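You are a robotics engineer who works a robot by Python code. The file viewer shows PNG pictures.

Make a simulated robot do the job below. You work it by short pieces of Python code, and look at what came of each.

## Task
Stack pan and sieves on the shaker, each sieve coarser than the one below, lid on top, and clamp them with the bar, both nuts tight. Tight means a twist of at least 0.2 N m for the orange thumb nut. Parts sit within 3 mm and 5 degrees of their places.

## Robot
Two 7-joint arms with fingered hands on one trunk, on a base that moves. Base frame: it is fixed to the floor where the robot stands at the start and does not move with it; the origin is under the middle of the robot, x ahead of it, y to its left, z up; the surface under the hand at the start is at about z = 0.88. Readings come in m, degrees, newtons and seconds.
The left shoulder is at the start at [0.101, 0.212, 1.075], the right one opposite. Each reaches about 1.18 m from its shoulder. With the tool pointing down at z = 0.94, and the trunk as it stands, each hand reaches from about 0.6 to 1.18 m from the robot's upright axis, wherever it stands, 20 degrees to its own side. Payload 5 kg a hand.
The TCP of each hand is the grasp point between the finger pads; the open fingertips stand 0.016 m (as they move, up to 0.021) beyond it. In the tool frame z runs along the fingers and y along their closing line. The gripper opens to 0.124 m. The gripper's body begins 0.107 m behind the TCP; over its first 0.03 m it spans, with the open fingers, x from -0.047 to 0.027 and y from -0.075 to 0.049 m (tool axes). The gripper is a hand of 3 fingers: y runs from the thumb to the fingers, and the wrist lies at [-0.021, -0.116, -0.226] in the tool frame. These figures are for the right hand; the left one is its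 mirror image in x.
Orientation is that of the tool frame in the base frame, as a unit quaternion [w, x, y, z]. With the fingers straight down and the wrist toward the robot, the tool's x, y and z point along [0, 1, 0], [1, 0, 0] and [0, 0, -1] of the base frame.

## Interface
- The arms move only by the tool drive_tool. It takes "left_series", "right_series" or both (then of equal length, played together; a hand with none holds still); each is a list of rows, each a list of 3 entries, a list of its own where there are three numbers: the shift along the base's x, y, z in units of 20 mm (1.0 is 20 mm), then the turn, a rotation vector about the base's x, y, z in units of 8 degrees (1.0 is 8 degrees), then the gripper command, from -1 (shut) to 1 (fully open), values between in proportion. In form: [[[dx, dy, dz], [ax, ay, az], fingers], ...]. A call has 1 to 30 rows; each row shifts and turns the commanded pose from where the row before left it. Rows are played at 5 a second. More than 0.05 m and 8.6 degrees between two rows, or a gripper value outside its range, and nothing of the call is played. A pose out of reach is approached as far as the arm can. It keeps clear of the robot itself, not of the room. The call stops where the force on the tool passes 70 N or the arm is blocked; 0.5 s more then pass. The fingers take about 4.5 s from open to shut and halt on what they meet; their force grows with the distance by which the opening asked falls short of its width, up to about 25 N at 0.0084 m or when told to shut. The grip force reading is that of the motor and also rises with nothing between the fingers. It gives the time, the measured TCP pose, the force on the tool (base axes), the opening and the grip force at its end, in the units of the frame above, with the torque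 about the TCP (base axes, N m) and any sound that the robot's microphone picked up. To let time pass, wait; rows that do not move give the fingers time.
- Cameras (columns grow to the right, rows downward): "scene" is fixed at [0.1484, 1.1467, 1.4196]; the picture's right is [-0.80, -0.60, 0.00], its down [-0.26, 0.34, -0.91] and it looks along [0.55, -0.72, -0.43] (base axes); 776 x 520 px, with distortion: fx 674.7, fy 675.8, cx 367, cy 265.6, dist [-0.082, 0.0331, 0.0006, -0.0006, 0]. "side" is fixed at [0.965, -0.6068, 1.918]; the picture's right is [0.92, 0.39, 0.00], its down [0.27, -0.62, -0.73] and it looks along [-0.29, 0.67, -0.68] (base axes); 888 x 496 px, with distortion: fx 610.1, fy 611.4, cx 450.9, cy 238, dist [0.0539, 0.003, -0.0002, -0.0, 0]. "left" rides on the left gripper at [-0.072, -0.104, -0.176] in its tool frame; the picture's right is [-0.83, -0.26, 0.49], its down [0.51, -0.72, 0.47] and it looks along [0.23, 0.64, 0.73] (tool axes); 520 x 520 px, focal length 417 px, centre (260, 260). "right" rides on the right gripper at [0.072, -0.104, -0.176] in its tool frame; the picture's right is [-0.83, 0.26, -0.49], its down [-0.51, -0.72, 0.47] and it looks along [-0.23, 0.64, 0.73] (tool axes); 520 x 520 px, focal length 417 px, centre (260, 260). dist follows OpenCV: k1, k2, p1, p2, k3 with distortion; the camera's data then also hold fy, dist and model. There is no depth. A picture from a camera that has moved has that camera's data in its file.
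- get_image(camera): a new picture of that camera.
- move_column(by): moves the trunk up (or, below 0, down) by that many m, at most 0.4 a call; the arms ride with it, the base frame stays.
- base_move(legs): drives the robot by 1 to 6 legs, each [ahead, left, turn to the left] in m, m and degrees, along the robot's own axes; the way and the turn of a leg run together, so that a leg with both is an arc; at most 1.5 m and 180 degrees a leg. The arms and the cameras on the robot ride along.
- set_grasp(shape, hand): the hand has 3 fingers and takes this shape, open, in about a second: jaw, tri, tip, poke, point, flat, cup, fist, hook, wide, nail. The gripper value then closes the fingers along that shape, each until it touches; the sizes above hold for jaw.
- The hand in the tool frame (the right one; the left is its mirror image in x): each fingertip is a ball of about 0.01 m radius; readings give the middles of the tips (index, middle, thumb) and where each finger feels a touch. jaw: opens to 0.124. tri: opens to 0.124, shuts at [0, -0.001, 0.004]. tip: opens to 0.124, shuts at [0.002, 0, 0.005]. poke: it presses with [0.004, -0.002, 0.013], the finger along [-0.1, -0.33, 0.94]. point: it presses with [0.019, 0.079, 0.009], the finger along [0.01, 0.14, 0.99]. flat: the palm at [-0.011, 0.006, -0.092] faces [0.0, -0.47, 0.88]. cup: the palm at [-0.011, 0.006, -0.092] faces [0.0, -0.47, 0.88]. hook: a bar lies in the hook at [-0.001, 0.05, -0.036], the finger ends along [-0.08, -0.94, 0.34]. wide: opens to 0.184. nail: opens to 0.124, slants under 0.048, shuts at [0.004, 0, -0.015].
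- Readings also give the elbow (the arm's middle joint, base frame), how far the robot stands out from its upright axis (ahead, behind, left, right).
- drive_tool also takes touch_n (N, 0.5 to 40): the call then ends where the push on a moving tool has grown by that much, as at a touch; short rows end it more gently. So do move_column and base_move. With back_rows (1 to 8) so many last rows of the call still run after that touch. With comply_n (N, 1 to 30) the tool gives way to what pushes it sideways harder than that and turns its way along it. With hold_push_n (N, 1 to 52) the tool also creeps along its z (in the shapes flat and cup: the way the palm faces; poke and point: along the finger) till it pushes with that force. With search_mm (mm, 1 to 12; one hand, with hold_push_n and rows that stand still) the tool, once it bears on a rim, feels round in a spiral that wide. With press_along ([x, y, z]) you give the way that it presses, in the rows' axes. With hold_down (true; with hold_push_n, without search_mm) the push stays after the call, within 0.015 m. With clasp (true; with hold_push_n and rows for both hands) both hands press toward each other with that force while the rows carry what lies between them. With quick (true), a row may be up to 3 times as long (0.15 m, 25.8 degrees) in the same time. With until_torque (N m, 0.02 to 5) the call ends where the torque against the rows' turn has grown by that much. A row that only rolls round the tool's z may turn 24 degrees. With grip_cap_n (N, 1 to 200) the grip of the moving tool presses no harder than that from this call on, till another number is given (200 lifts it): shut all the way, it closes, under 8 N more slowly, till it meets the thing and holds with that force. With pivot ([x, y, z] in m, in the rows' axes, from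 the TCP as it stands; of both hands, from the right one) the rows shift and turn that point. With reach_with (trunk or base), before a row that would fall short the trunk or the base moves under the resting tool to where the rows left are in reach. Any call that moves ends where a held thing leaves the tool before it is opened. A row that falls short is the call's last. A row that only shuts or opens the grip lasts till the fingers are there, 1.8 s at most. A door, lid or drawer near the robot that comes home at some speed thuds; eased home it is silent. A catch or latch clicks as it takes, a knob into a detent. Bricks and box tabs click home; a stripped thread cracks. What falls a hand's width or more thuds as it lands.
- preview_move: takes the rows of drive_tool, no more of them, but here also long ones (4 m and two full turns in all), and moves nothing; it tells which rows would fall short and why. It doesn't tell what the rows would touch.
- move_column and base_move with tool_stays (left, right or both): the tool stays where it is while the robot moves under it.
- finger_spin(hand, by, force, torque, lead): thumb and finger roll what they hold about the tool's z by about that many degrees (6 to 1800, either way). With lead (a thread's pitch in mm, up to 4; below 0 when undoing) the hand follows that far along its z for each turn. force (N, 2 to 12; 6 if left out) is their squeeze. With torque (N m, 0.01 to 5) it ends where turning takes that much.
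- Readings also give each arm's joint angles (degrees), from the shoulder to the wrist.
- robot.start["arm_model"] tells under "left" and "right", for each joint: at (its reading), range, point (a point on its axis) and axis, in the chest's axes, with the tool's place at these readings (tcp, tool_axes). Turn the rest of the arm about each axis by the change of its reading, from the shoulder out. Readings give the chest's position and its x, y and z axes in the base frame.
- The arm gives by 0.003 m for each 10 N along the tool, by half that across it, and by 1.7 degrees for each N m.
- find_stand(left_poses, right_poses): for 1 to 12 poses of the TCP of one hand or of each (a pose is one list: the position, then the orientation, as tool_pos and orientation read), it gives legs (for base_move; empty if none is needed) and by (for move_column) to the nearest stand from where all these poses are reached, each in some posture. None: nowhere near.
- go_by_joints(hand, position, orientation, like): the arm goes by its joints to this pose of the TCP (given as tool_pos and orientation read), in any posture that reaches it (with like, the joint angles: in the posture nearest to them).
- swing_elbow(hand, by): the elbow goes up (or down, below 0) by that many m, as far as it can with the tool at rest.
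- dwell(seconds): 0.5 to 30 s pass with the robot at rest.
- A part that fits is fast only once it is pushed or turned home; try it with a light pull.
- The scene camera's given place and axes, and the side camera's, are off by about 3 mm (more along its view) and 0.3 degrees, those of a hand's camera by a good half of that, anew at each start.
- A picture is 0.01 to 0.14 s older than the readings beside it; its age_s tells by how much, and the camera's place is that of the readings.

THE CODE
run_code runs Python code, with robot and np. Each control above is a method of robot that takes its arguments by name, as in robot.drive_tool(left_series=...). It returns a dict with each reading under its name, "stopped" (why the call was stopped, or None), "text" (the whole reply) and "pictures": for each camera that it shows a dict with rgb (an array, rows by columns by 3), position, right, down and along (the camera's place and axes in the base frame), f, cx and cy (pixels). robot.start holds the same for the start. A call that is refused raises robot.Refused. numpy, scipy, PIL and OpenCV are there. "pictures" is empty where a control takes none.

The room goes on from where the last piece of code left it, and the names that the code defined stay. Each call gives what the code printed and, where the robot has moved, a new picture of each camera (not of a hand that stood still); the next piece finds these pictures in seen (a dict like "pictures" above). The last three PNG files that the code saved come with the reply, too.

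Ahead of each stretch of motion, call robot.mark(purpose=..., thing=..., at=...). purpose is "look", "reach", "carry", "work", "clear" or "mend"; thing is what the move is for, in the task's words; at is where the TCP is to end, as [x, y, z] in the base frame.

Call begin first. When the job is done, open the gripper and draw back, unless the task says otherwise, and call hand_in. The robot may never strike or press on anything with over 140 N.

Request:
begin()

```text
The code runs in /workdir/runs/start0.
time_s: 0.0
left_tool_pos: [0.5797, 0.5731, 1.2039]
left_orientation: [0.0, 0.707, 0.707, 0.0]
left_ft_force: [-0.5, 0.2, -0.3]
left_ft_torque: [0.01, 0.0, -0.02]
left_gripper_width: 0.1237
left_finger_force: 0.0
left_shape: jaw
left_fingertips: [[-0.0093, 0.0712, 0.0035], [0.0161, 0.0712, 0.0046], [-0.0005, -0.0718, 0.0026]]
left_joint angles: [50.3, 99.8, 23.7, 101.9, 98.7, -88.1, 15.7]
left_elbow: [0.1094, 0.6793, 1.1739]
right_tool_pos: [0.6013, 0.0068, 1.175]
right_orientation: [0.0, 0.708, 0.706, 0.0]
right_ft_force: [0.2, 0.5, -0.2]
right_ft_torque: [0.01, 0.01, -0.02]
right_gripper_width: 0.1237
right_finger_force: 0.1
right_shape: jaw
right_fingertips: [[0.009, 0.0715, 0.0038], [-0.0159, 0.0721, 0.0056], [0.0002, -0.0714, 0.0019]]
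right_joint angles: [141.0, 28.0, -60.1, 117.4, -100.5, 115.1, -98.2]
right_elbow: [0.5213, -0.4114, 1.199]
trunk travel left (down, up): [-0.263, 0.3]
robot x, y, heading: [-0.0019, 0.0004, 0.1]
stands out: [0.697, 0.299, 0.759, 0.497]
chest position: [0.0852, 0.0001, 1.0865]
chest axes: [[0.8014, 0.0, -0.5982], [0.0, 1.0, 0.0], [0.5982, 0.0, 0.8014]]
at 0 s; pictures: scene, right, left, side
```

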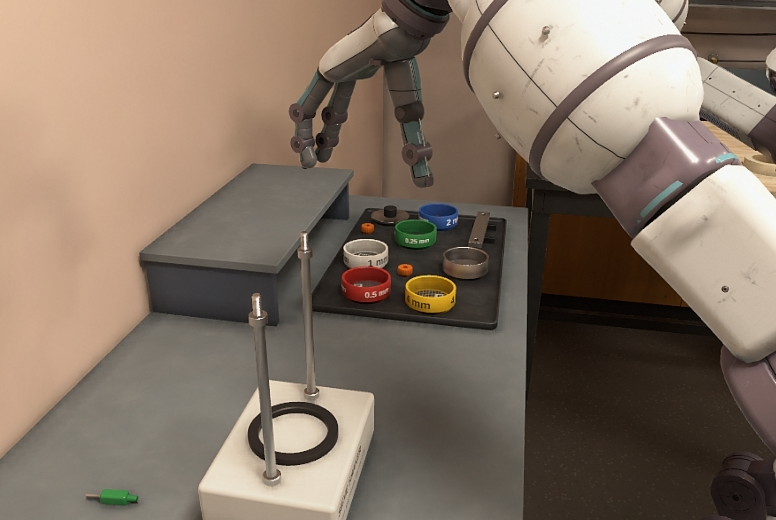

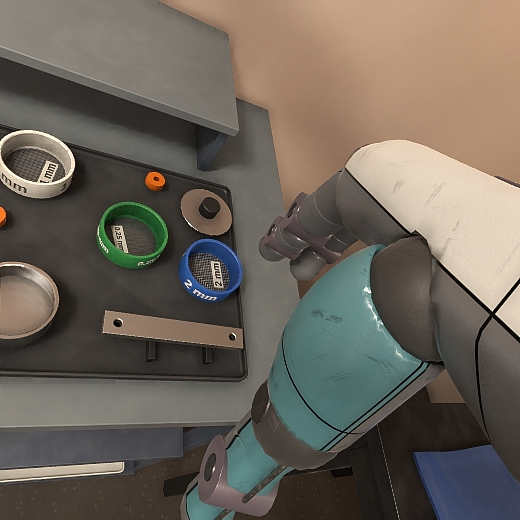

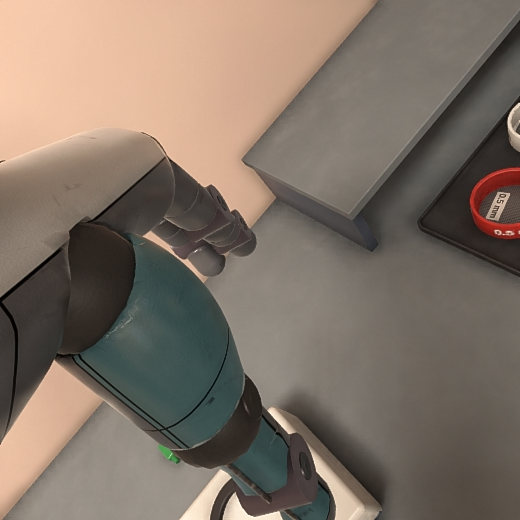

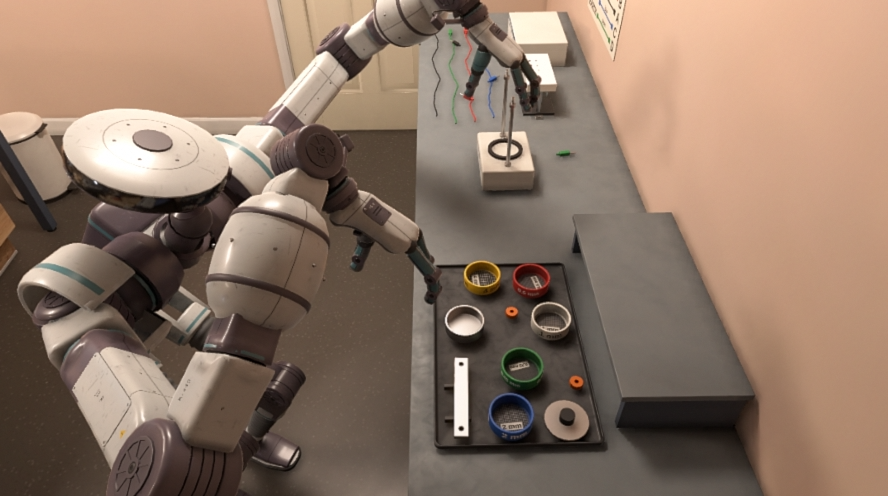

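```python
import numpy as np, cv2, json
from PIL import Image
print(robot.start.keys())
P=robot.start['pictures']
for k,v in P.items():
    print(k,{a:(b if a!='rgb' else b.shape) for a,b in v.items()})
print(robot.start['arm_model'])
def crop(p,x0,y0,x1,y1,s=4,name='c.png',grid=True):
    im=p['rgb'] if isinstance(p,dict) else p
    c=np.ascontiguousarray(im[y0:y1,x0:x1]).astype(np.uint8)
    c=cv2.resize(c,None,fx=s,fy=s,interpolation=cv2.INTER_CUBIC)
    if grid:
        st=10 if s>=6 else 20
        for x in range((x0//st+1)*st,x1,st):
            X=int((x-x0+.5)*s); cv2.line(c,(X,0),(X,6),(255,255,0),1); cv2.putText(c,str(x),(X-12,18),0,0.38,(255,255,0),1)
        for y in range((y0//st+1)*st,y1,st):
            Y=int((y-y0+.5)*s); cv2.line(c,(0,Y),(6,Y),(255,255,0),1); cv2.putText(c,str(y),(8,Y+4),0,0.38,(255,255,0),1)
    Image.fromarray(c).save(name)
crop(P['side'],420,245,620,460,5,'a.png')
crop(P['scene'],310,190,520,340,5,'b.png')
crop(P['right'],0,110,270,390,4,'c.png')
```

```text
dict_keys(['stopped', 'text', 'time_s', 'left_tool_pos', 'left_orientation', 'left_ft_force', 'left_ft_torque', 'left_gripper_width', 'left_finger_force', 'left_shape', 'left_fingertips', 'left_joint angles', 'left_elbow', 'right_tool_pos', 'right_orientation', 'right_ft_force', 'right_ft_torque', 'right_gripper_width', 'right_finger_force', 'right_shape', 'right_fingertips', 'right_joint angles', 'right_elbow', 'trunk travel left (down, up)', 'robot x, y, heading', 'stands out', 'chest position', 'chest axes', 'pictures', 'arm_model'])
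scene {'position': array([0.1484, 1.1467, 1.4196]), 'right': array([-0.7981, -0.6026,  0.    ]), 'down': array([-0.2562,  0.3393, -0.9051]), 'along': array([ 0.5454, -0.7224, -0.4251]), 'f': 674.7, 'cx': 367.0, 'cy': 265.6, 'fy': 675.8, 'dist': array([-0.082 ,  0.0331,  0.0006, -0.0006,  0.    ]), 'model': 'radial', 'age_s': 0.118, 'rgb': (520, 776, 3)}
right {'position': array([0.4963, 0.0802, 1.3509]), 'right': array([ 0.2612, -0.8301,  0.4926]), 'down': array([-0.7219, -0.5068, -0.4712]), 'along': array([ 0.6408, -0.2325, -0.7316]), 'f': 417.2, 'cx': 260.0, 'cy': 260.0, 'age_s': 0.14, 'rgb': (520, 520, 3)}
left {'position': array([0.4755, 0.5008, 1.3817]), 'right': array([-0.261 , -0.8304, -0.4922]), 'down': array([-0.722 ,  0.5063, -0.4714]), 'along': array([ 0.6407,  0.2323, -0.7318]), 'f': 417.2, 'cx': 260.0, 'cy': 260.0, 'age_s': 0.139, 'rgb': (520, 520, 3)}
side {'position': array([ 0.965 , -0.6068,  1.918 ]), 'right': array([0.9192, 0.3938, 0.    ]), 'down': array([ 0.2676, -0.6246, -0.7337]), 'along': array([-0.2889,  0.6744, -0.6795]), 'f': 610.1, 'cx': 450.9, 'cy': 238.0, 'fy': 611.4, 'dist': array([ 0.0539,  0.003 , -0.0002, -0.    ,  0.    ]), 'model': 'radial', 'age_s': 0.123, 'rgb': (496, 888, 3)}
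{'left': {'at': [50.25, 99.77, 23.73, 101.9, 98.75, -88.1, 15.67], 'range': [[-66.0, 170.0], [-23.0, 147.0], [-147.0, 147.0], [2.0, 144.0], [-164.0, 164.0], [-115.0, 115.0], [-172.0, 172.0]], 'point': [[0.02, 0.1279, 0.0], [0.02, 0.2117, 0.0], [0.0013, 0.3532, 0.0156], [-0.0323, 0.6807, 0.0863], [0.0077, 0.6767, 0.2264], [0.0982, 0.5956, 0.501], [0.151, 0.5956, 0.4856]], 'axis': [[0.0, -1.0, 0.0], [0.6394, 0.0, 0.7689], [0.1304, -0.9855, -0.1085], [0.951, 0.1553, -0.2675], [-0.3014, 0.27, -0.9145], [-0.0756, -0.9628, -0.2594], [-0.96, 0.0, 0.28]], 'slides': [False, False, False, False, False, False, False], 'tcp': [0.3259, 0.5743, 0.3895], 'tool_axes': [[0.0, 1.0, 0.0001], [0.8014, 0.0, 0.5982], [0.5982, 0.0, -0.8014]]}, 'right': {'at': [140.96, 27.98, -60.14, 117.4, -100.5, 115.15, -98.23], 'range': [[-66.0, 170.0], [-23.0, 147.0], [-147.0, 147.0], [2.0, 144.0], [-164.0, 164.0], [-115.0, 115.0], [-172.0, 172.0]], 'point': [[0.02, -0.128, 0.0], [0.02, -0.2117, 0.0], [0.0998, -0.2791, 0.0984], [0.2814, -0.4087, 0.3507], [0.2445, -0.2844, 0.4174], [0.1329, -0.0154, 0.4905], [0.1857, -0.0154, 0.4751]], 'axis': [[0.0, -1.0, 0.0], [0.7767, 0.0, -0.6299], [0.5563, -0.4692, 0.6859], [-0.8207, -0.4396, 0.3649], [-0.3717, 0.8959, 0.2434], [-0.2771, 0.1432, -0.9501], [0.96, 0.0001, -0.28]], 'slides': [False, False, False, False, False, False, False], 'tcp': [0.3606, 0.006, 0.379], 'tool_axes': [[0.0, 1.0, 0.0001], [0.8014, 0.0, 0.5982], [0.5982, 0.0001, -0.8014]]}}
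at 0 s; pictures: a.png, b.png, c.png
```

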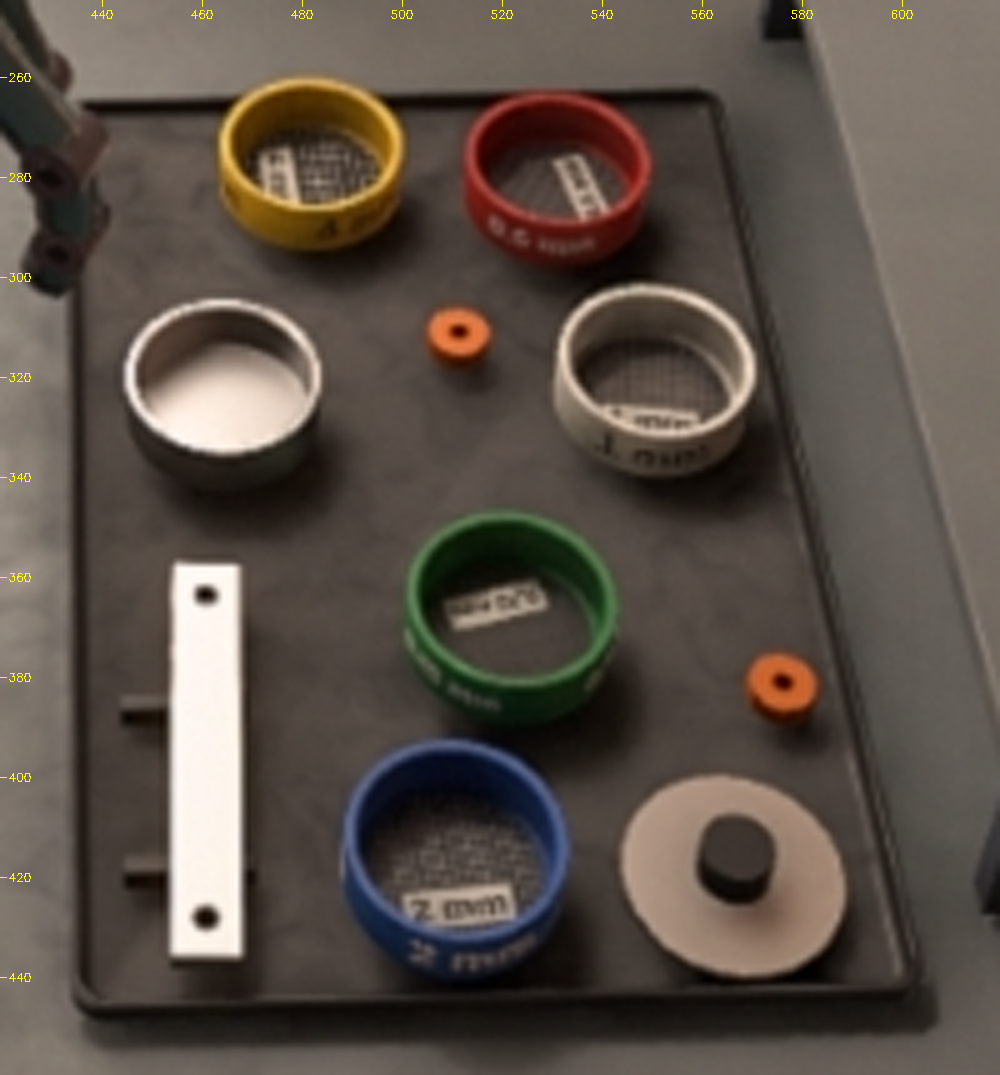

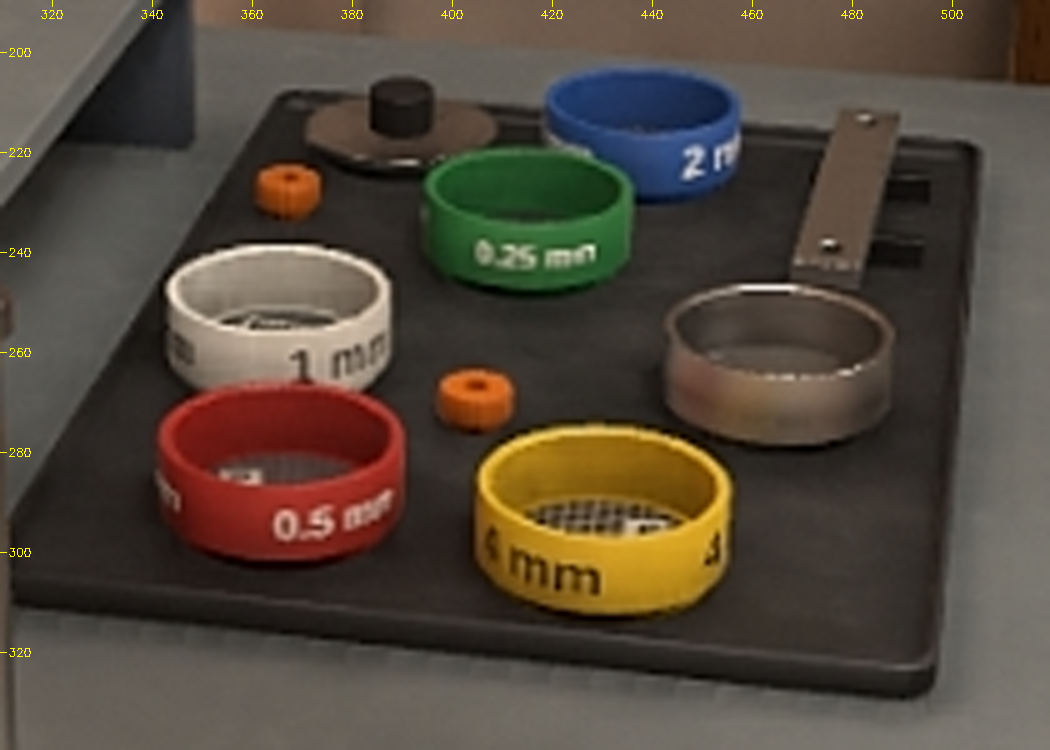

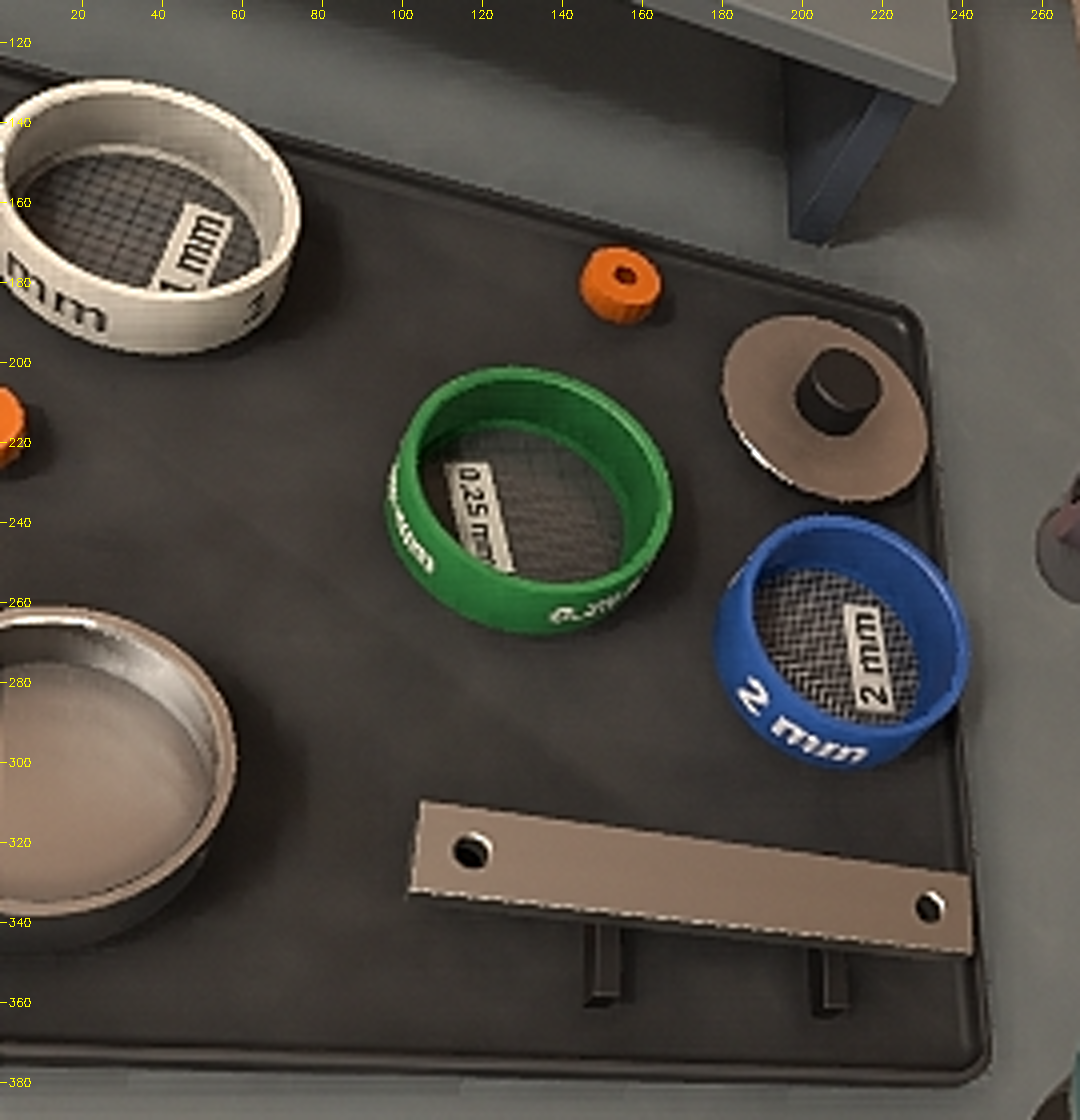

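```python
crop(P['side'],460,60,560,200,7,'a.png')
crop(P['scene'],190,220,390,520,4,'b.png')
crop(P['left'],150,390,400,520,4,'c.png')
```

```text
at 0 s; pictures: a.png, b.png, c.png
```

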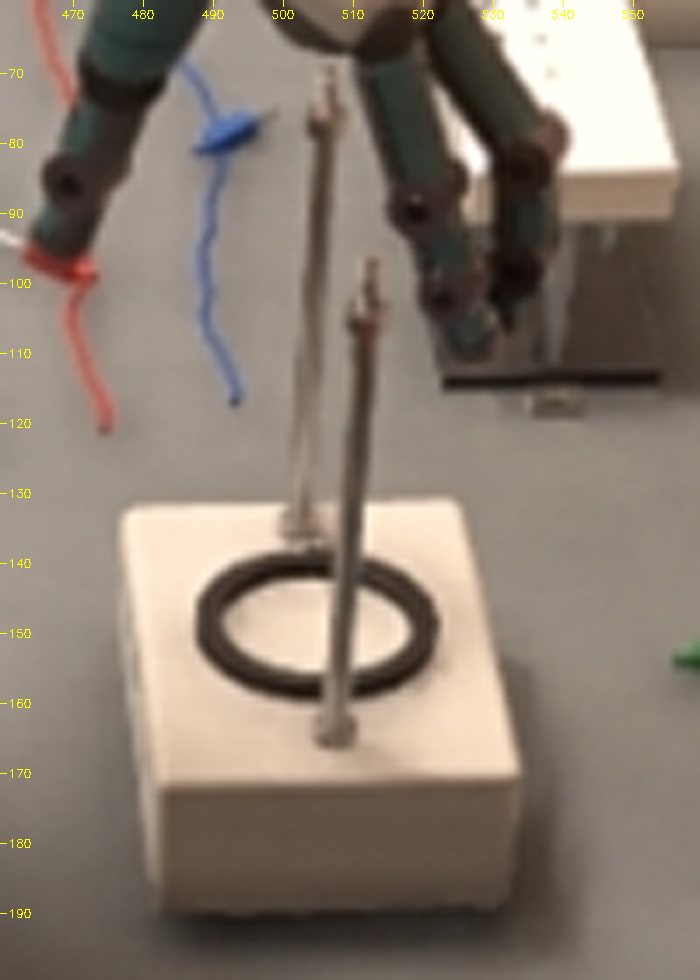

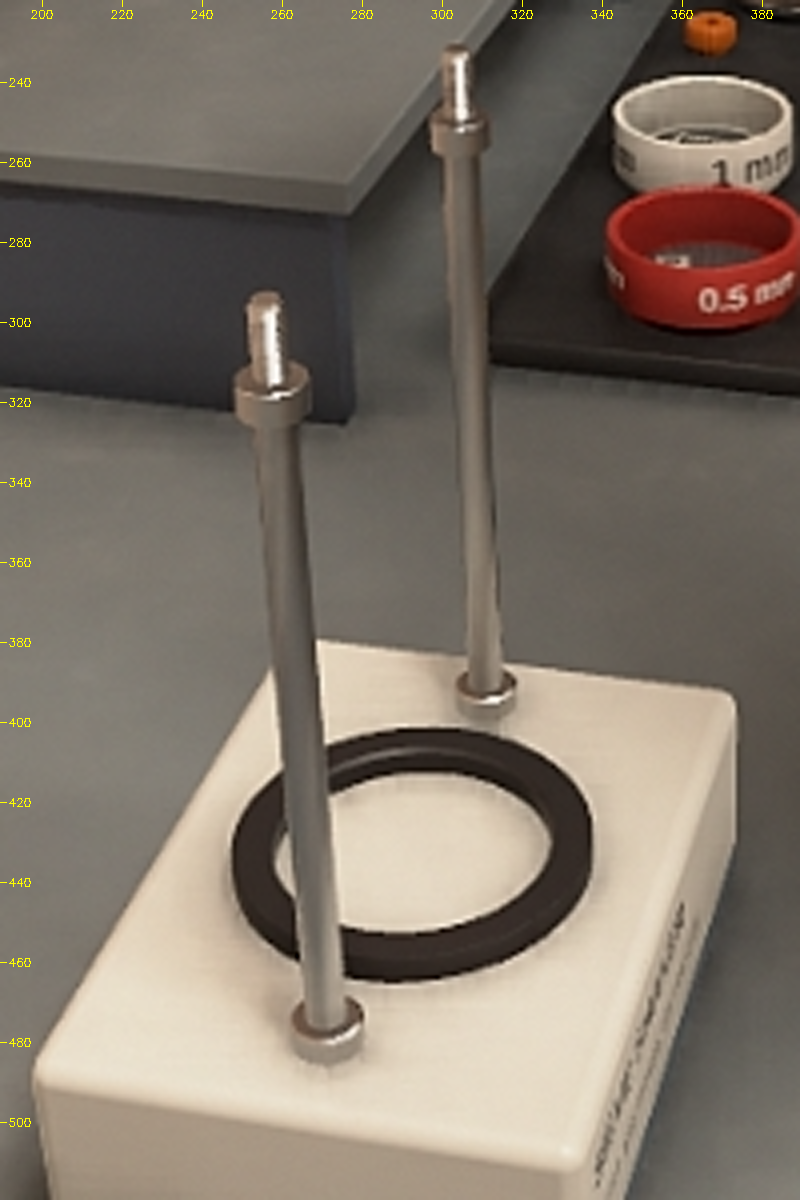

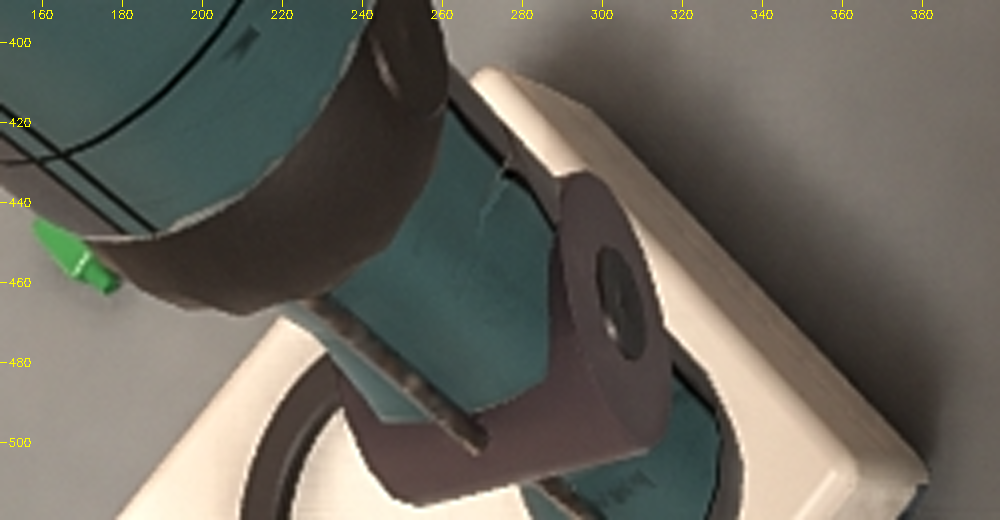

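```python
from scipy.spatial.transform import Rotation as Rot
from scipy.optimize import least_squares
np.set_printoptions(precision=4,suppress=True,linewidth=160)
def Kd(c):
    K=np.array([[c['f'],0,c['cx']],[0,c.get('fy',c['f']),c['cy']],[0,0,1.]])
    d=np.array(c.get('dist',np.zeros(5)),float)
    return K,d
def Rm(c): return np.array([c['right'],c['down'],c['along']])
def proj(c,X):
    X=np.atleast_2d(np.array(X,float)); K,d=Kd(c)
    Y=(X-c['position'])@Rm(c).T
    x=Y[:,0]/Y[:,2]; y=Y[:,1]/Y[:,2]; r2=x*x+y*y
    k=1+d[0]*r2+d[1]*r2*r2+d[4]*r2**3
    xd=x*k+2*d[2]*x*y+d[3]*(r2+2*x*x); yd=y*k+d[2]*(r2+2*y*y)+2*d[3]*x*y
    return np.stack([K[0,0]*xd+K[0,2],K[1,1]*yd+K[1,2]],1)
def ray(c,uv):
    K,d=Kd(c)
    p=cv2.undistortPoints(np.array(uv,float).reshape(-1,1,2),K,d).reshape(2)
    v=Rm(c).T@np.array([p[0],p[1],1.]); return v/np.linalg.norm(v)
def atz(c,uv,z):
    v=ray(c,uv); return c['position']+v*(z-c['position'][2])/v[2]
def tri(obs):
    A=np.zeros((3,3));b=np.zeros(3)
    for c,uv in obs:
        v=ray(c,uv);M=np.eye(3)-np.outer(v,v);A+=M;b+=M@c['position']
    X=np.linalg.solve(A,b)
    return X,[np.round(proj(c,X)[0]-uv,1) for c,uv in obs]
S0=P['scene'];D0=P['side'];R0=P['right'];L0=P['left']
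def px(x0,y0,s,X,Y): return (x0+X/s-.5,y0+Y/s-.5)
sd=lambda X,Y:px(420,245,5,X,Y); sc=lambda X,Y:px(310,190,5,X,Y); rr=lambda X,Y:px(0,110,4,X,Y)
sd2=lambda X,Y:px(460,60,7,X,Y); sc2=lambda X,Y:px(190,220,4,X,Y)
pts={'nutA':[(D0,sd(459,331)),(S0,sc(476,384))],
'nutB':[(D0,sd(783,682)),(S0,sc(289,178)),(R0,rr(624,274))],
'holeL':[(D0,sd(206,594)),(S0,sc(829,245)),(R0,rr(472,850))],
'holeR':[(D0,sd(206,917)),(S0,sc(866,119)),(R0,rr(930,907))],
'knob':[(D0,sd(738,845)),(S0,sc(402,88)),(R0,rr(845,381))],
'green':[(D0,sd(512,599)),(S0,sc(529,186)),(R0,rr(541,478))],
'blue':[(D0,sd(457,838)),(S0,sc(643,101)),(R0,rr(858,625))],
'white':[(D0,sd(657,360)),(S0,sc(279,289))],
'red':[(D0,sd(559,161)),(S0,sc(282,433))],
'yellow':[(D0,sd(313,146)),(S0,sc(605,480))],
'pan':[(D0,sd(223,377)),(S0,sc(780,331))],
'rodNearTop':[(D0,sd2(372,260)),(S0,sc2(456,49))],
'rodFarTop':[(D0,sd2(329,70)),(S0,sc2(263,298))],
'rodNearCol':[(D0,sd2(367,312)),(S0,sc2(460,116))],
'rodFarCol':[(D0,sd2(325,116)),(S0,sc2(272,382))],
'rodNearFoot':[(D0,sd2(335,722)),(S0,sc2(486,686))],
'rodFarFoot':[(D0,sd2(300,515)),(S0,sc2(328,1017))],
'ring':[(D0,sd2(317,621)),(S0,sc2(412,845))],
}
for k,o in pts.items(): print(k,*tri(o))
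```

```text
nutA [0.7478 0.2374 0.9072] [array([ 1.1, -0.2]), array([1.3, 0.3])]
nutB [0.9188 0.1223 0.9054] [array([ 0.5, -1.2]), array([0.9, 1.5]), array([ 2.1, -0.7])]
holeL [0.6994 0.0668 0.9132] [array([ 0.8, -1.4]), array([1.3, 1.5]), array([ 3.2, -0.9])]
holeR [ 0.7528 -0.0623  0.9127] [array([ 0.9, -1.6]), array([1. , 1.9]), array([ 3.3, -0.9])]
knob [0.9216 0.038  0.918 ] [array([ 0.4, -1.2]), array([1.1, 2. ]), array([ 2.5, -1.6])]
green [0.8126 0.1058 0.9221] [array([ 0.6, -1.3]), array([1.1, 1.7]), array([ 2.8, -1. ])]
blue [ 0.8267 -0.0024  0.9218] [array([ 0.4, -1.3]), array([1. , 1.8]), array([ 2.8, -1.5])]
white [0.8326 0.2421 0.9232] [array([ 1. , -0.3]), array([1.2, 0.3])]
red [0.7598 0.3364 0.9227] [array([ 1. , -0.3]), array([1.3, 0.3])]
yellow [0.655  0.3008 0.923 ] [array([ 0.9, -0.1]), array([1.2, 0.2])]
pan [0.6683 0.1615 0.9224] [array([ 1. , -0.1]), array([1.2, 0.1])]
rodNearTop [0.5822 0.6755 1.1571] [array([ 1.1, -0.5]), array([2.5, 1.1])]
rodFarTop [0.5225 0.8015 1.1564] [array([ 1.2, -0.7]), array([3.8, 1.7])]
rodNearCol [0.5827 0.6741 1.1377] [array([ 1.2, -0.6]), array([2.8, 1.2])]
rodFarCol [0.5217 0.8021 1.1371] [array([ 1.1, -0.6]), array([3.3, 1.5])]
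rodNearFoot [0.5819 0.6753 0.9606] [array([ 0.9, -0.3]), array([2.1, 0.6])]
rodFarFoot [0.522  0.8018 0.9616] [array([ 0.7, -0.3]), array([2.1, 0.7])]
ring [0.5523 0.7387 0.9585] [array([ 0.9, -0.3]), array([2.3, 0.7])]
at 0 s; pictures: none, as the robot has not moved
```

```python
def Rtool(yaw,pitch=0):
    # yaw: heading of tool y (deg); fingers down
    R=np.array([[0,1,0],[1,0,0],[0,0,-1.]]).T
    return Rot.from_euler('z',yaw,degrees=True).as_matrix()@Rot.from_euler('y',pitch,degrees=True).as_matrix()@R
def quat(R):
    q=Rot.from_matrix(R).as_quat(); return [q[3],q[0],q[1],q[2]]
def q2R(q): return Rot.from_quat([q[1],q[2],q[3],q[0]]).as_matrix()
poses=[[0.668,0.16,0.91]+quat(Rtool(20)),[0.827,0,0.91]+quat(Rtool(0)),[0.92,0.04,0.91]+quat(Rtool(0)),[0.726,0,0.91]+quat(Rtool(22.5)),
[0.552,0.739,0.97]+quat(Rtool(25)),[0.552,0.739,1.2]+quat(Rtool(25)),[0.522,0.80,1.18]+quat(Rtool(25))]
print(robot.find_stand(left_poses=[[float(a) for a in p] for p in poses])['text'])
def mosaic(items,name,cols=3):
    ims=[]
    for p,cx,cy,h,s in items:
        im=p['rgb']; pad=cv2.copyMakeBorder(np.ascontiguousarray(im),200,200,200,200,cv2.BORDER_CONSTANT)
        cx=int(round(cx));cy=int(round(cy))
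        c=pad[cy-h+200:cy+h+200,cx-h+200:cx+h+200]
        ims.append(cv2.resize(c,(s,s),interpolation=cv2.INTER_CUBIC))
    while len(ims)%cols: ims.append(np.zeros_like(ims[0]))
    Image.fromarray(np.vstack([np.hstack(ims[i:i+cols]) for i in range(0,len(ims),cols)])).save(name)
def gam(p,g=0.6):
    q=dict(p); q['rgb']=(255*(p['rgb']/255.)**g).astype(np.uint8); return q
mosaic([(gam(S0),405,270,15,400),(gam(S0),390,215,25,400),(gam(S0),431,295,32,400),(gam(S0),466,263,30,400),(gam(S0),480,230,25,400),(gam(S0),257,310,22,400),(gam(R0),155,181,18,400),(gam(R0),206,211,32,400),(gam(R0),135,335,40,400)],'a.png')
crop(S0,320,430,380,520,10,'b.png')
```

```text
legs: []
by: 0.1
at 0 s; pictures: scene, side, a.png, b.png
```

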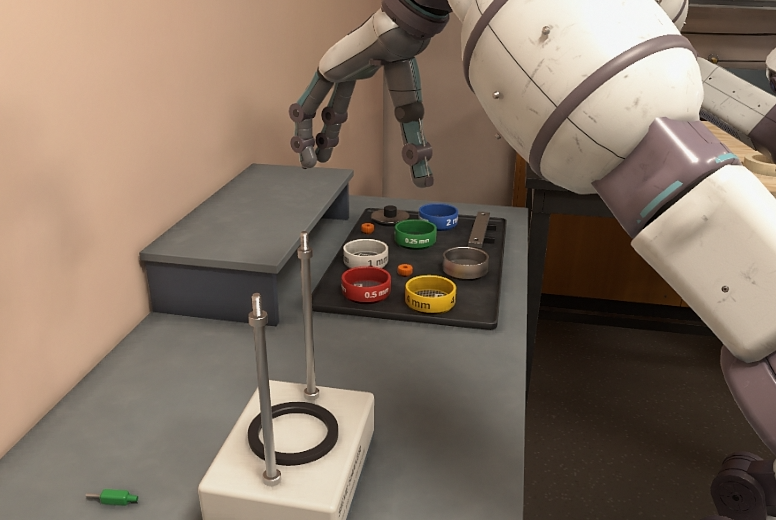

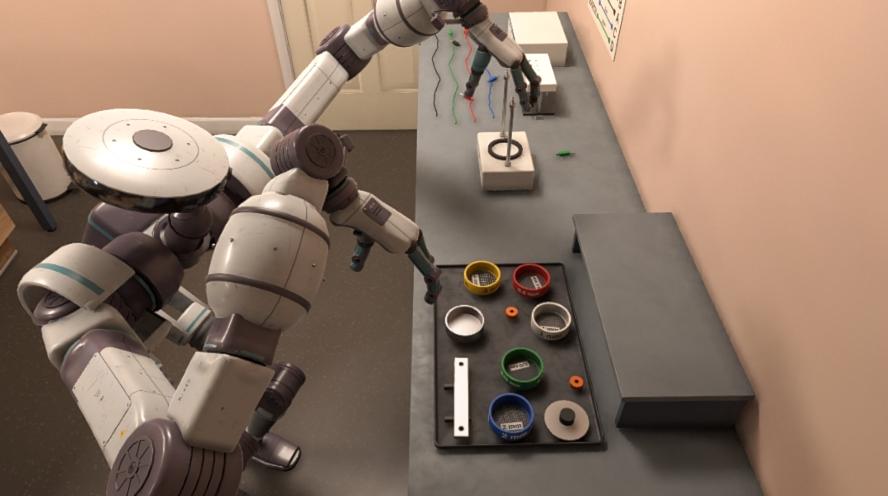

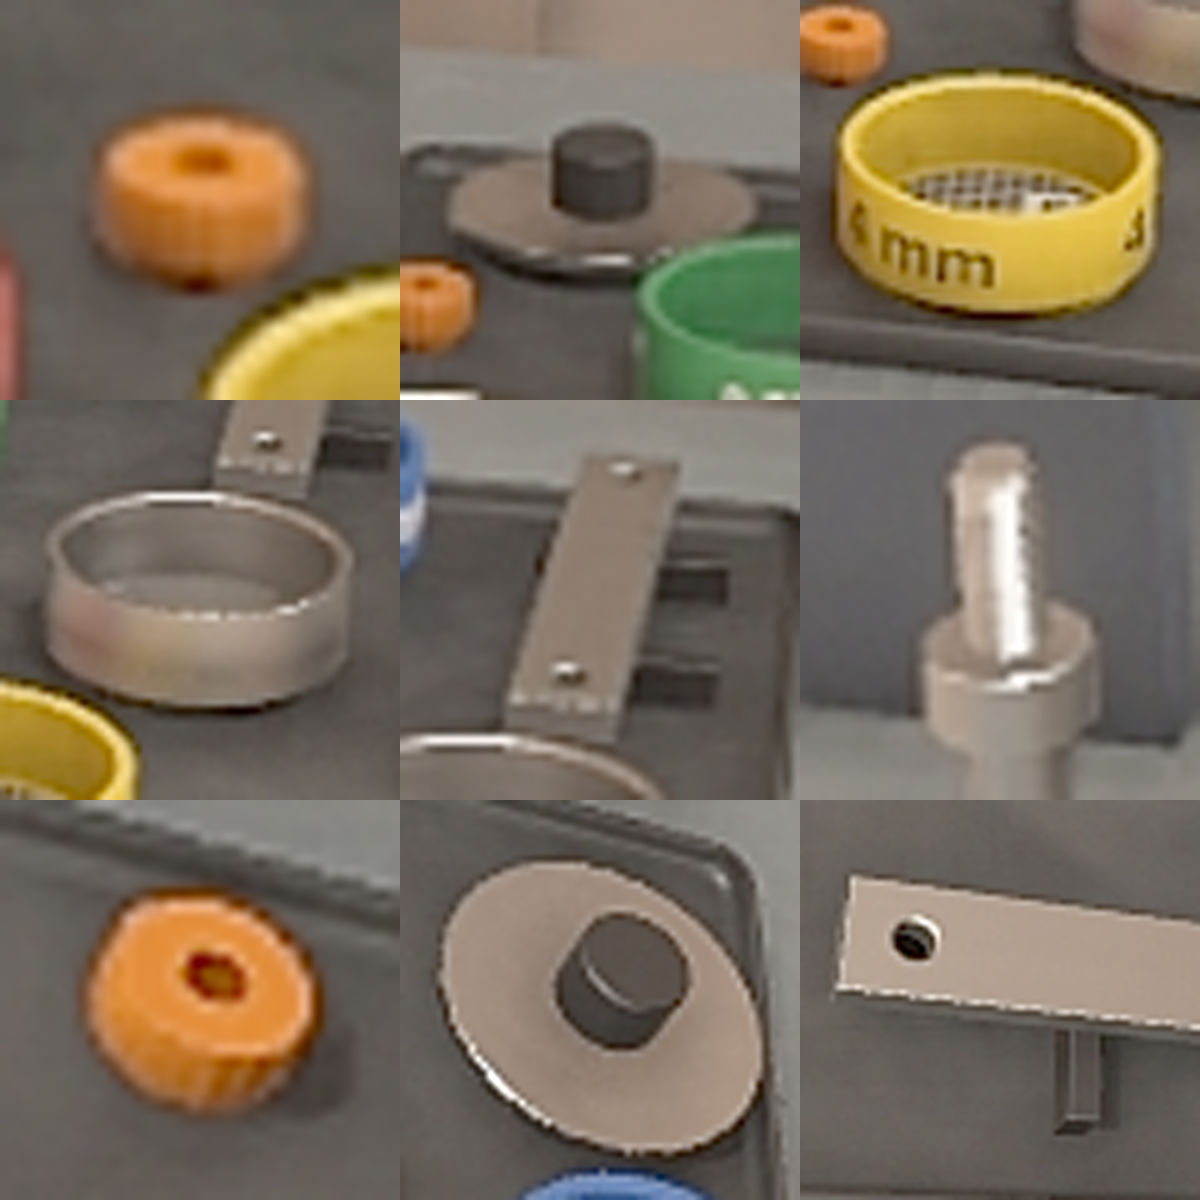

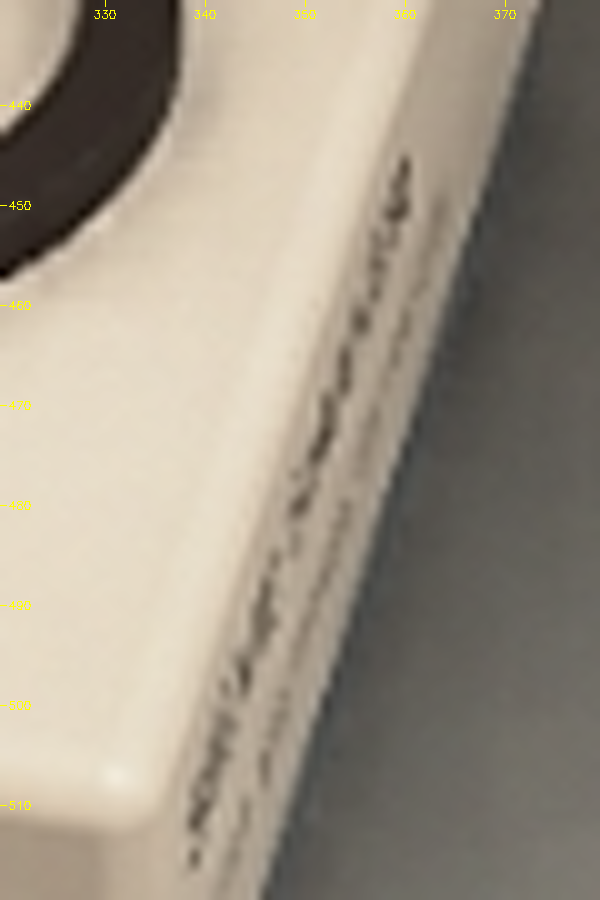

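```python
def rows_between(p0,R0_,p1,R1,g=1,n=1):
    d=(np.array(p1)-np.array(p0))/n/0.02
    r=np.degrees(Rot.from_matrix(R1@R0_.T).as_rotvec())/n/8
    return [[d.tolist(),r.tolist(),g]]*n
st=robot.start
p=np.array(st['left_tool_pos']);R=q2R(st['left_orientation'])
seq=[([0.668,0.16,1.0],20),([0.668,0.16,0.91],20),([0.63,0.45,1.2],25),([0.552,0.739,1.2],25),([0.552,0.739,0.97],25),([0.552,0.739,1.2],25),([0.63,0.5,1.2],25),([0.827,0,1.0],0),([0.827,0,0.91],0),([0.92,0.04,0.91],0),([0.726,0,0.91],22.5)]
rows=[]
for q,y in seq:
    rows+=rows_between(p,R,q,Rtool(y));p=np.array(q);R=Rtool(y)
r=robot.preview_move(left_series=rows);print(r['text'])
for ps in poses:
    print(np.round(ps[:3],3),robot.find_stand(left_poses=[[float(a) for a in ps]])['text'].replace('\n',' '))
print(atz(D0,(573,214),0.88),atz(D0,(408,495),0.88),atz(D0,(416,130),0.88))
print('shelf',tri([(D0,(573,214)),(S0,(276,267))]),tri([(D0,(619,398)),(S0,(353,170)),(R0,(238,129))]),tri([(D0,(672,212)),(S0,(139,254)),(L0,(242,159))]))
```

```text
left hand would fall short: row 8, 9, 10, 11 (row 8: joint 2 at its end (1 is at the shoulder); short by 0.034 m and 2.0 degrees; another posture of the arm reaches the last pose; with reach_with the robot looks for a place from which the rows are in reach)
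left fingertips at the last pose, as now bent (base frame): [[0.795, 0.02, 0.906], [0.785, 0.043, 0.905], [0.659, -0.026, 0.908]]
[0.668 0.16  0.91 ] legs: [] by: 0.0
[0.827 0.    0.91 ] legs: [] by: 0.1
[0.92 0.04 0.91] legs: [] by: 0.0
[0.726 0.    0.91 ] legs: [] by: 0.0
[0.552 0.739 0.97 ] legs: [] by: 0.0
[0.552 0.739 1.2  ] legs: [] by: 0.0
[0.522 0.8   1.18 ] legs: [] by: 0.0
[0.7802 0.6333 0.88  ] [ 0.7105 -0.1991  0.88  ] [0.2319 0.831  0.88  ]
shelf (array([0.8013, 0.5035, 0.9905]), [array([ 0.9, -0.4]), array([1.3, 0.6])]) (array([1.0021, 0.0599, 0.9908]), [array([ 2.5, -2.2]), array([1.6, 1.8]), array([2. , 0.6])]) (array([1.0105, 0.5966, 0.9921]), [array([0.9, 0. ]), array([ 0.6, -1.5]), array([0.4, 2.1])])
at 0 s; pictures: scene, side
```

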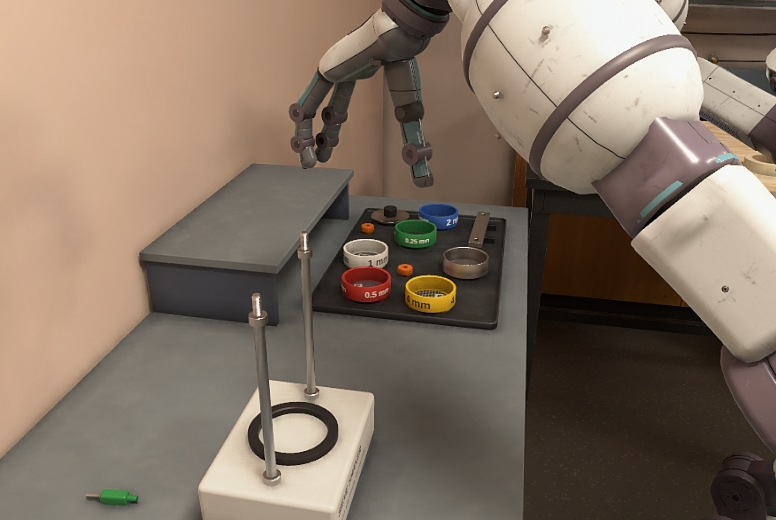

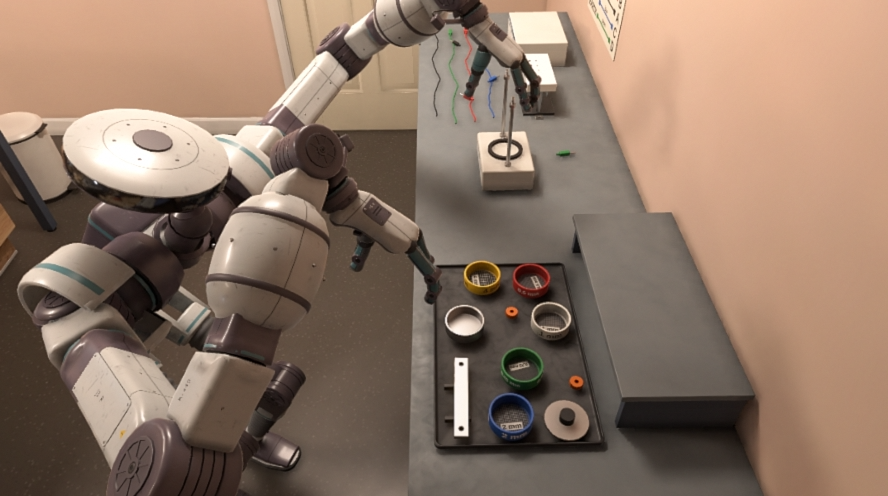

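```python
AM=robot.start['arm_model']['left']
def fk(q,AM=AM):
    Rr=np.eye(3);t=np.zeros(3);pts=[]
    for i in range(7):
        a=np.array(AM['axis'][i]);a=a/np.linalg.norm(a);p=np.array(AM['point'][i])
        pts.append(Rr@p+t)
        Ri=Rot.from_rotvec(a*np.radians(q[i]-AM['at'][i])).as_matrix()
        t=Rr@(p-Ri@p)+t;Rr=Rr@Ri
    return Rr@np.array(AM['tcp'])+t,Rr@np.array(AM['tool_axes']).T,np.array(pts)
Cp=np.array(st['chest position']);CR=np.array(st['chest axes']).T
p_,R_,pp=fk(st['left_joint angles']);print(CR@p_+Cp,CR@R_,pp@CR.T+Cp)
lo=np.array(AM['range'])[:,0];hi=np.array(AM['range'])[:,1]
def ik(p,R,q0,turn=0,shift=(0,0,0)):
    B=Rot.from_euler('z',turn,degrees=True).as_matrix()
    cp=B@Cp+np.array(shift);cr=B@CR
    pc=cr.T@(np.array(p)-cp);Rc=cr.T@R
    def f(q):
        a,b,_=fk(q)
        m=np.minimum(q-lo,hi-q)
        return np.r_[(a-pc)*1000,Rot.from_matrix(b@Rc.T).as_rotvec()*500,0.5*np.exp(-m/15)]
    s=least_squares(f,np.clip(q0,lo+1,hi-1),bounds=(lo,hi),max_nfev=200)
    return s.x,np.linalg.norm(s.fun[:6]),fk(s.x)[2][3]@cr.T+cp
tests=[([0.668,0.16,0.91],10),([0.827,0,0.91],0),([0.827,0,1.02],0),([0.92,0.04,0.91],0),([0.92,0.04,1.02],0),([0.726,0,0.91],22.5),([0.726,0,1.0],22.5),([0.552,0.739,1.21],25),([0.552,0.739,0.97],25),([0.522,0.80,1.17],25)]
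for turn,sh in [(0,(0,0,0)),(-12,(0,0,0)),(-20,(0,0,0)),(0,(0,-0.15,0))]:
    print(turn,sh)
    for p,y in tests:
        q,e,el=ik(p,Rtool(y),st['left_joint angles'],turn,sh)
        print('  ',p,y,np.round(q),round(e,1),'margin',np.round(np.minimum(q-lo,hi-q).min()),np.round(el,2))
print(atz(S0,(529,181),0.88),atz(S0,(597,194),0.88),atz(S0,(540,322),0.0))
```

```text
[0.5793 0.5746 1.2041] [[-0.001   1.0001  0.0006]
 [ 1.      0.0011  0.0009]
 [ 0.0009  0.0006 -1.0001]] [[0.1012 0.128  1.0745]
 [0.1012 0.2118 1.0745]
 [0.0955 0.3533 1.0983]
 [0.1108 0.6808 1.1752]
 [0.2266 0.6767 1.2636]
 [0.4634 0.5956 1.4296]
 [0.4965 0.5957 1.3857]]
0 (0, 0, 0)
   [0.668, 0.16, 0.91] 10 [-30. 127.  72. 130.  64. -80.  90.] 0.0 margin 14.0 [0.4  0.57 1.19]
   [0.827, 0, 0.91] 0 [-48. 147.  90. 103.  60. -79.  73.] 17.8 margin 0.0 [0.52 0.44 1.12]
   [0.827, 0, 1.02] 0 [-38. 147.  90. 101.  70. -81.  69.] 25.7 margin 0.0 [0.51 0.44 1.19]
   [0.92, 0.04, 0.91] 0 [-48. 147.  90.  91.  62. -72.  62.] 29.5 margin 0.0 [0.52 0.44 1.11]
   [0.92, 0.04, 1.02] 0 [-40. 147.  90.  89.  70. -75.  59.] 39.1 margin 0.0 [0.51 0.44 1.17]
   [0.726, 0, 0.91] 22.5 [-46. 147.  90. 116.  61. -99. 103.] 29.4 margin 0.0 [0.52 0.44 1.12]
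   [0.726, 0, 1.0] 22.5 [-37. 147.  90. 114.  70. -99. 100.] 32.9 margin 0.0 [0.5  0.44 1.19]
   [0.552, 0.739, 1.21] 25 [ 67. 112.  -7.  90.  97. -80.  21.] 0.0 margin 35.0 [0.04 0.66 1.24]
   [0.552, 0.739, 0.97] 25 [ -6.  74.  69. 106.  70. -84.  23.] 0.0 margin 31.0 [0.04 0.68 0.99]
   [0.522, 0.8, 1.17] 25 [-24.  87. 106.  88.  75. -99.  12.] 0.0 margin 16.0 [0.1  0.69 1.09]
-12 (0, 0, 0)
   [0.668, 0.16, 0.91] 10 [ -8. 114.  49. 136.  65. -78.  92.] 0.0 margin 8.0 [0.4  0.57 1.21]
   [0.827, 0, 0.91] 0 [-37. 133.  77. 109.  64. -76.  79.] 0.0 margin 14.0 [0.55 0.43 1.16]
   [0.827, 0, 1.02] 0 [-31. 134.  82. 105.  72. -82.  73.] 0.0 margin 13.0 [0.54 0.43 1.21]
   [0.92, 0.04, 0.91] 0 [-39. 134.  77.  95.  66. -70.  67.] 0.0 margin 13.0 [0.55 0.42 1.16]
   [0.92, 0.04, 1.02] 0 [-34. 135.  83.  91.  72. -77.  61.] 0.0 margin 12.0 [0.55 0.42 1.19]
   [0.726, 0, 0.91] 22.5 [-32. 137.  73. 121.  67. -94. 111.] 0.0 margin 10.0 [0.55 0.41 1.2 ]
   [0.726, 0, 1.0] 22.5 [-23. 137.  74. 118.  76. -95. 106.] 0.0 margin 10.0 [0.53 0.41 1.25]
   [0.552, 0.739, 1.21] 25 [ 97. 119. -33.  90.  94. -85.  17.] 0.0 margin 28.0 [0.07 0.64 1.21]
   [0.552, 0.739, 0.97] 25 [-29.  60.  94. 106.  72. -83.  19.] 0.0 margin 32.0 [0.05 0.65 0.99]
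   [0.522, 0.8, 1.17] 25 [107. 119. -43.  87.  92. -84.  10.] 0.0 margin 28.0 [0.05 0.65 1.17]
-20 (0, 0, 0)
   [0.668, 0.16, 0.91] 10 [ 23. 108.  16. 139.  65. -76.  92.] 0.0 margin 5.0 [0.39 0.56 1.22]
   [0.827, 0, 0.91] 0 [-28. 123.  67. 113.  65. -74.  81.] 0.0 margin 24.0 [0.55 0.43 1.18]
   [0.827, 0, 1.02] 0 [-18. 125.  66. 110.  75. -78.  75.] 0.0 margin 22.0 [0.53 0.43 1.24]
   [0.92, 0.04, 0.91] 0 [-27. 125.  62. 100.  68. -66.  70.] 0.0 margin 22.0 [0.55 0.42 1.19]
   [0.92, 0.04, 1.02] 0 [-21. 126.  66.  96.  76. -73.  63.] 0.0 margin 21.0 [0.54 0.42 1.23]
   [0.726, 0, 0.91] 22.5 [-21. 128.  60. 126.  70. -90. 114.] 0.0 margin 18.0 [0.55 0.4  1.23]
   [0.726, 0, 1.0] 22.5 [-11. 129.  60. 123.  79. -92. 108.] 0.0 margin 18.0 [0.53 0.41 1.28]
   [0.552, 0.739, 1.21] 25 [110. 124. -40.  89.  91. -90.  14.] 0.0 margin 23.0 [0.09 0.63 1.17]
   [0.552, 0.739, 0.97] 25 [-32.  51. 101. 105.  72. -84.  15.] 0.0 margin 31.0 [0.06 0.62 0.98]
   [0.522, 0.8, 1.17] 25 [118. 125. -47.  85.  88. -89.   6.] 0.0 margin 22.0 [0.08 0.63 1.14]
0 (0, -0.15, 0)
   [0.668, 0.16, 0.91] 10 [-10. 112.  49. 129.  66. -67.  75.] 0.0 margin 15.0 [0.27 0.49 1.2 ]
   [0.827, 0, 0.91] 0 [-39. 134.  78. 106.  66. -69.  66.] 0.0 margin 13.0 [0.45 0.38 1.16]
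   [0.827, 0, 1.02] 0 [-33. 135.  84. 102.  74. -75.  60.] 0.0 margin 12.0 [0.45 0.37 1.2 ]
   [0.92, 0.04, 0.91] 0 [-42. 138.  80.  89.  70. -64.  54.] 0.0 margin 9.0 [0.47 0.36 1.15]
   [0.92, 0.04, 1.02] 0 [-36. 139.  85.  86.  75. -71.  48.] 0.0 margin 8.0 [0.47 0.35 1.18]
   [0.726, 0, 0.91] 22.5 [-34. 134.  76. 120.  64. -87.  98.] 0.0 margin 13.0 [0.44 0.38 1.18]
   [0.726, 0, 1.0] 22.5 [-26. 135.  77. 118.  73. -90.  93.] 0.0 margin 12.0 [0.43 0.38 1.23]
   [0.552, 0.739, 1.21] 25 [ 52. 110.   3.  65. 101. -78.   0.] 0.0 margin 37.0 [0.09 0.51 1.24]
   [0.552, 0.739, 0.97] 25 [ 19.  76.  53.  82.  67. -84.   2.] 0.0 margin 31.0 [0.09 0.53 0.98]
   [0.522, 0.8, 1.17] 25 [ 56. 108.  -3.  59. 101. -76.  -8.] 0.0 margin 39.0 [0.09 0.52 1.22]
[ 0.816  -0.4334  0.88  ] [ 0.6382 -0.4427  0.88  ] [ 1.0493 -1.2598  0.    ]
at 0 s; pictures: none, as the robot has not moved
```

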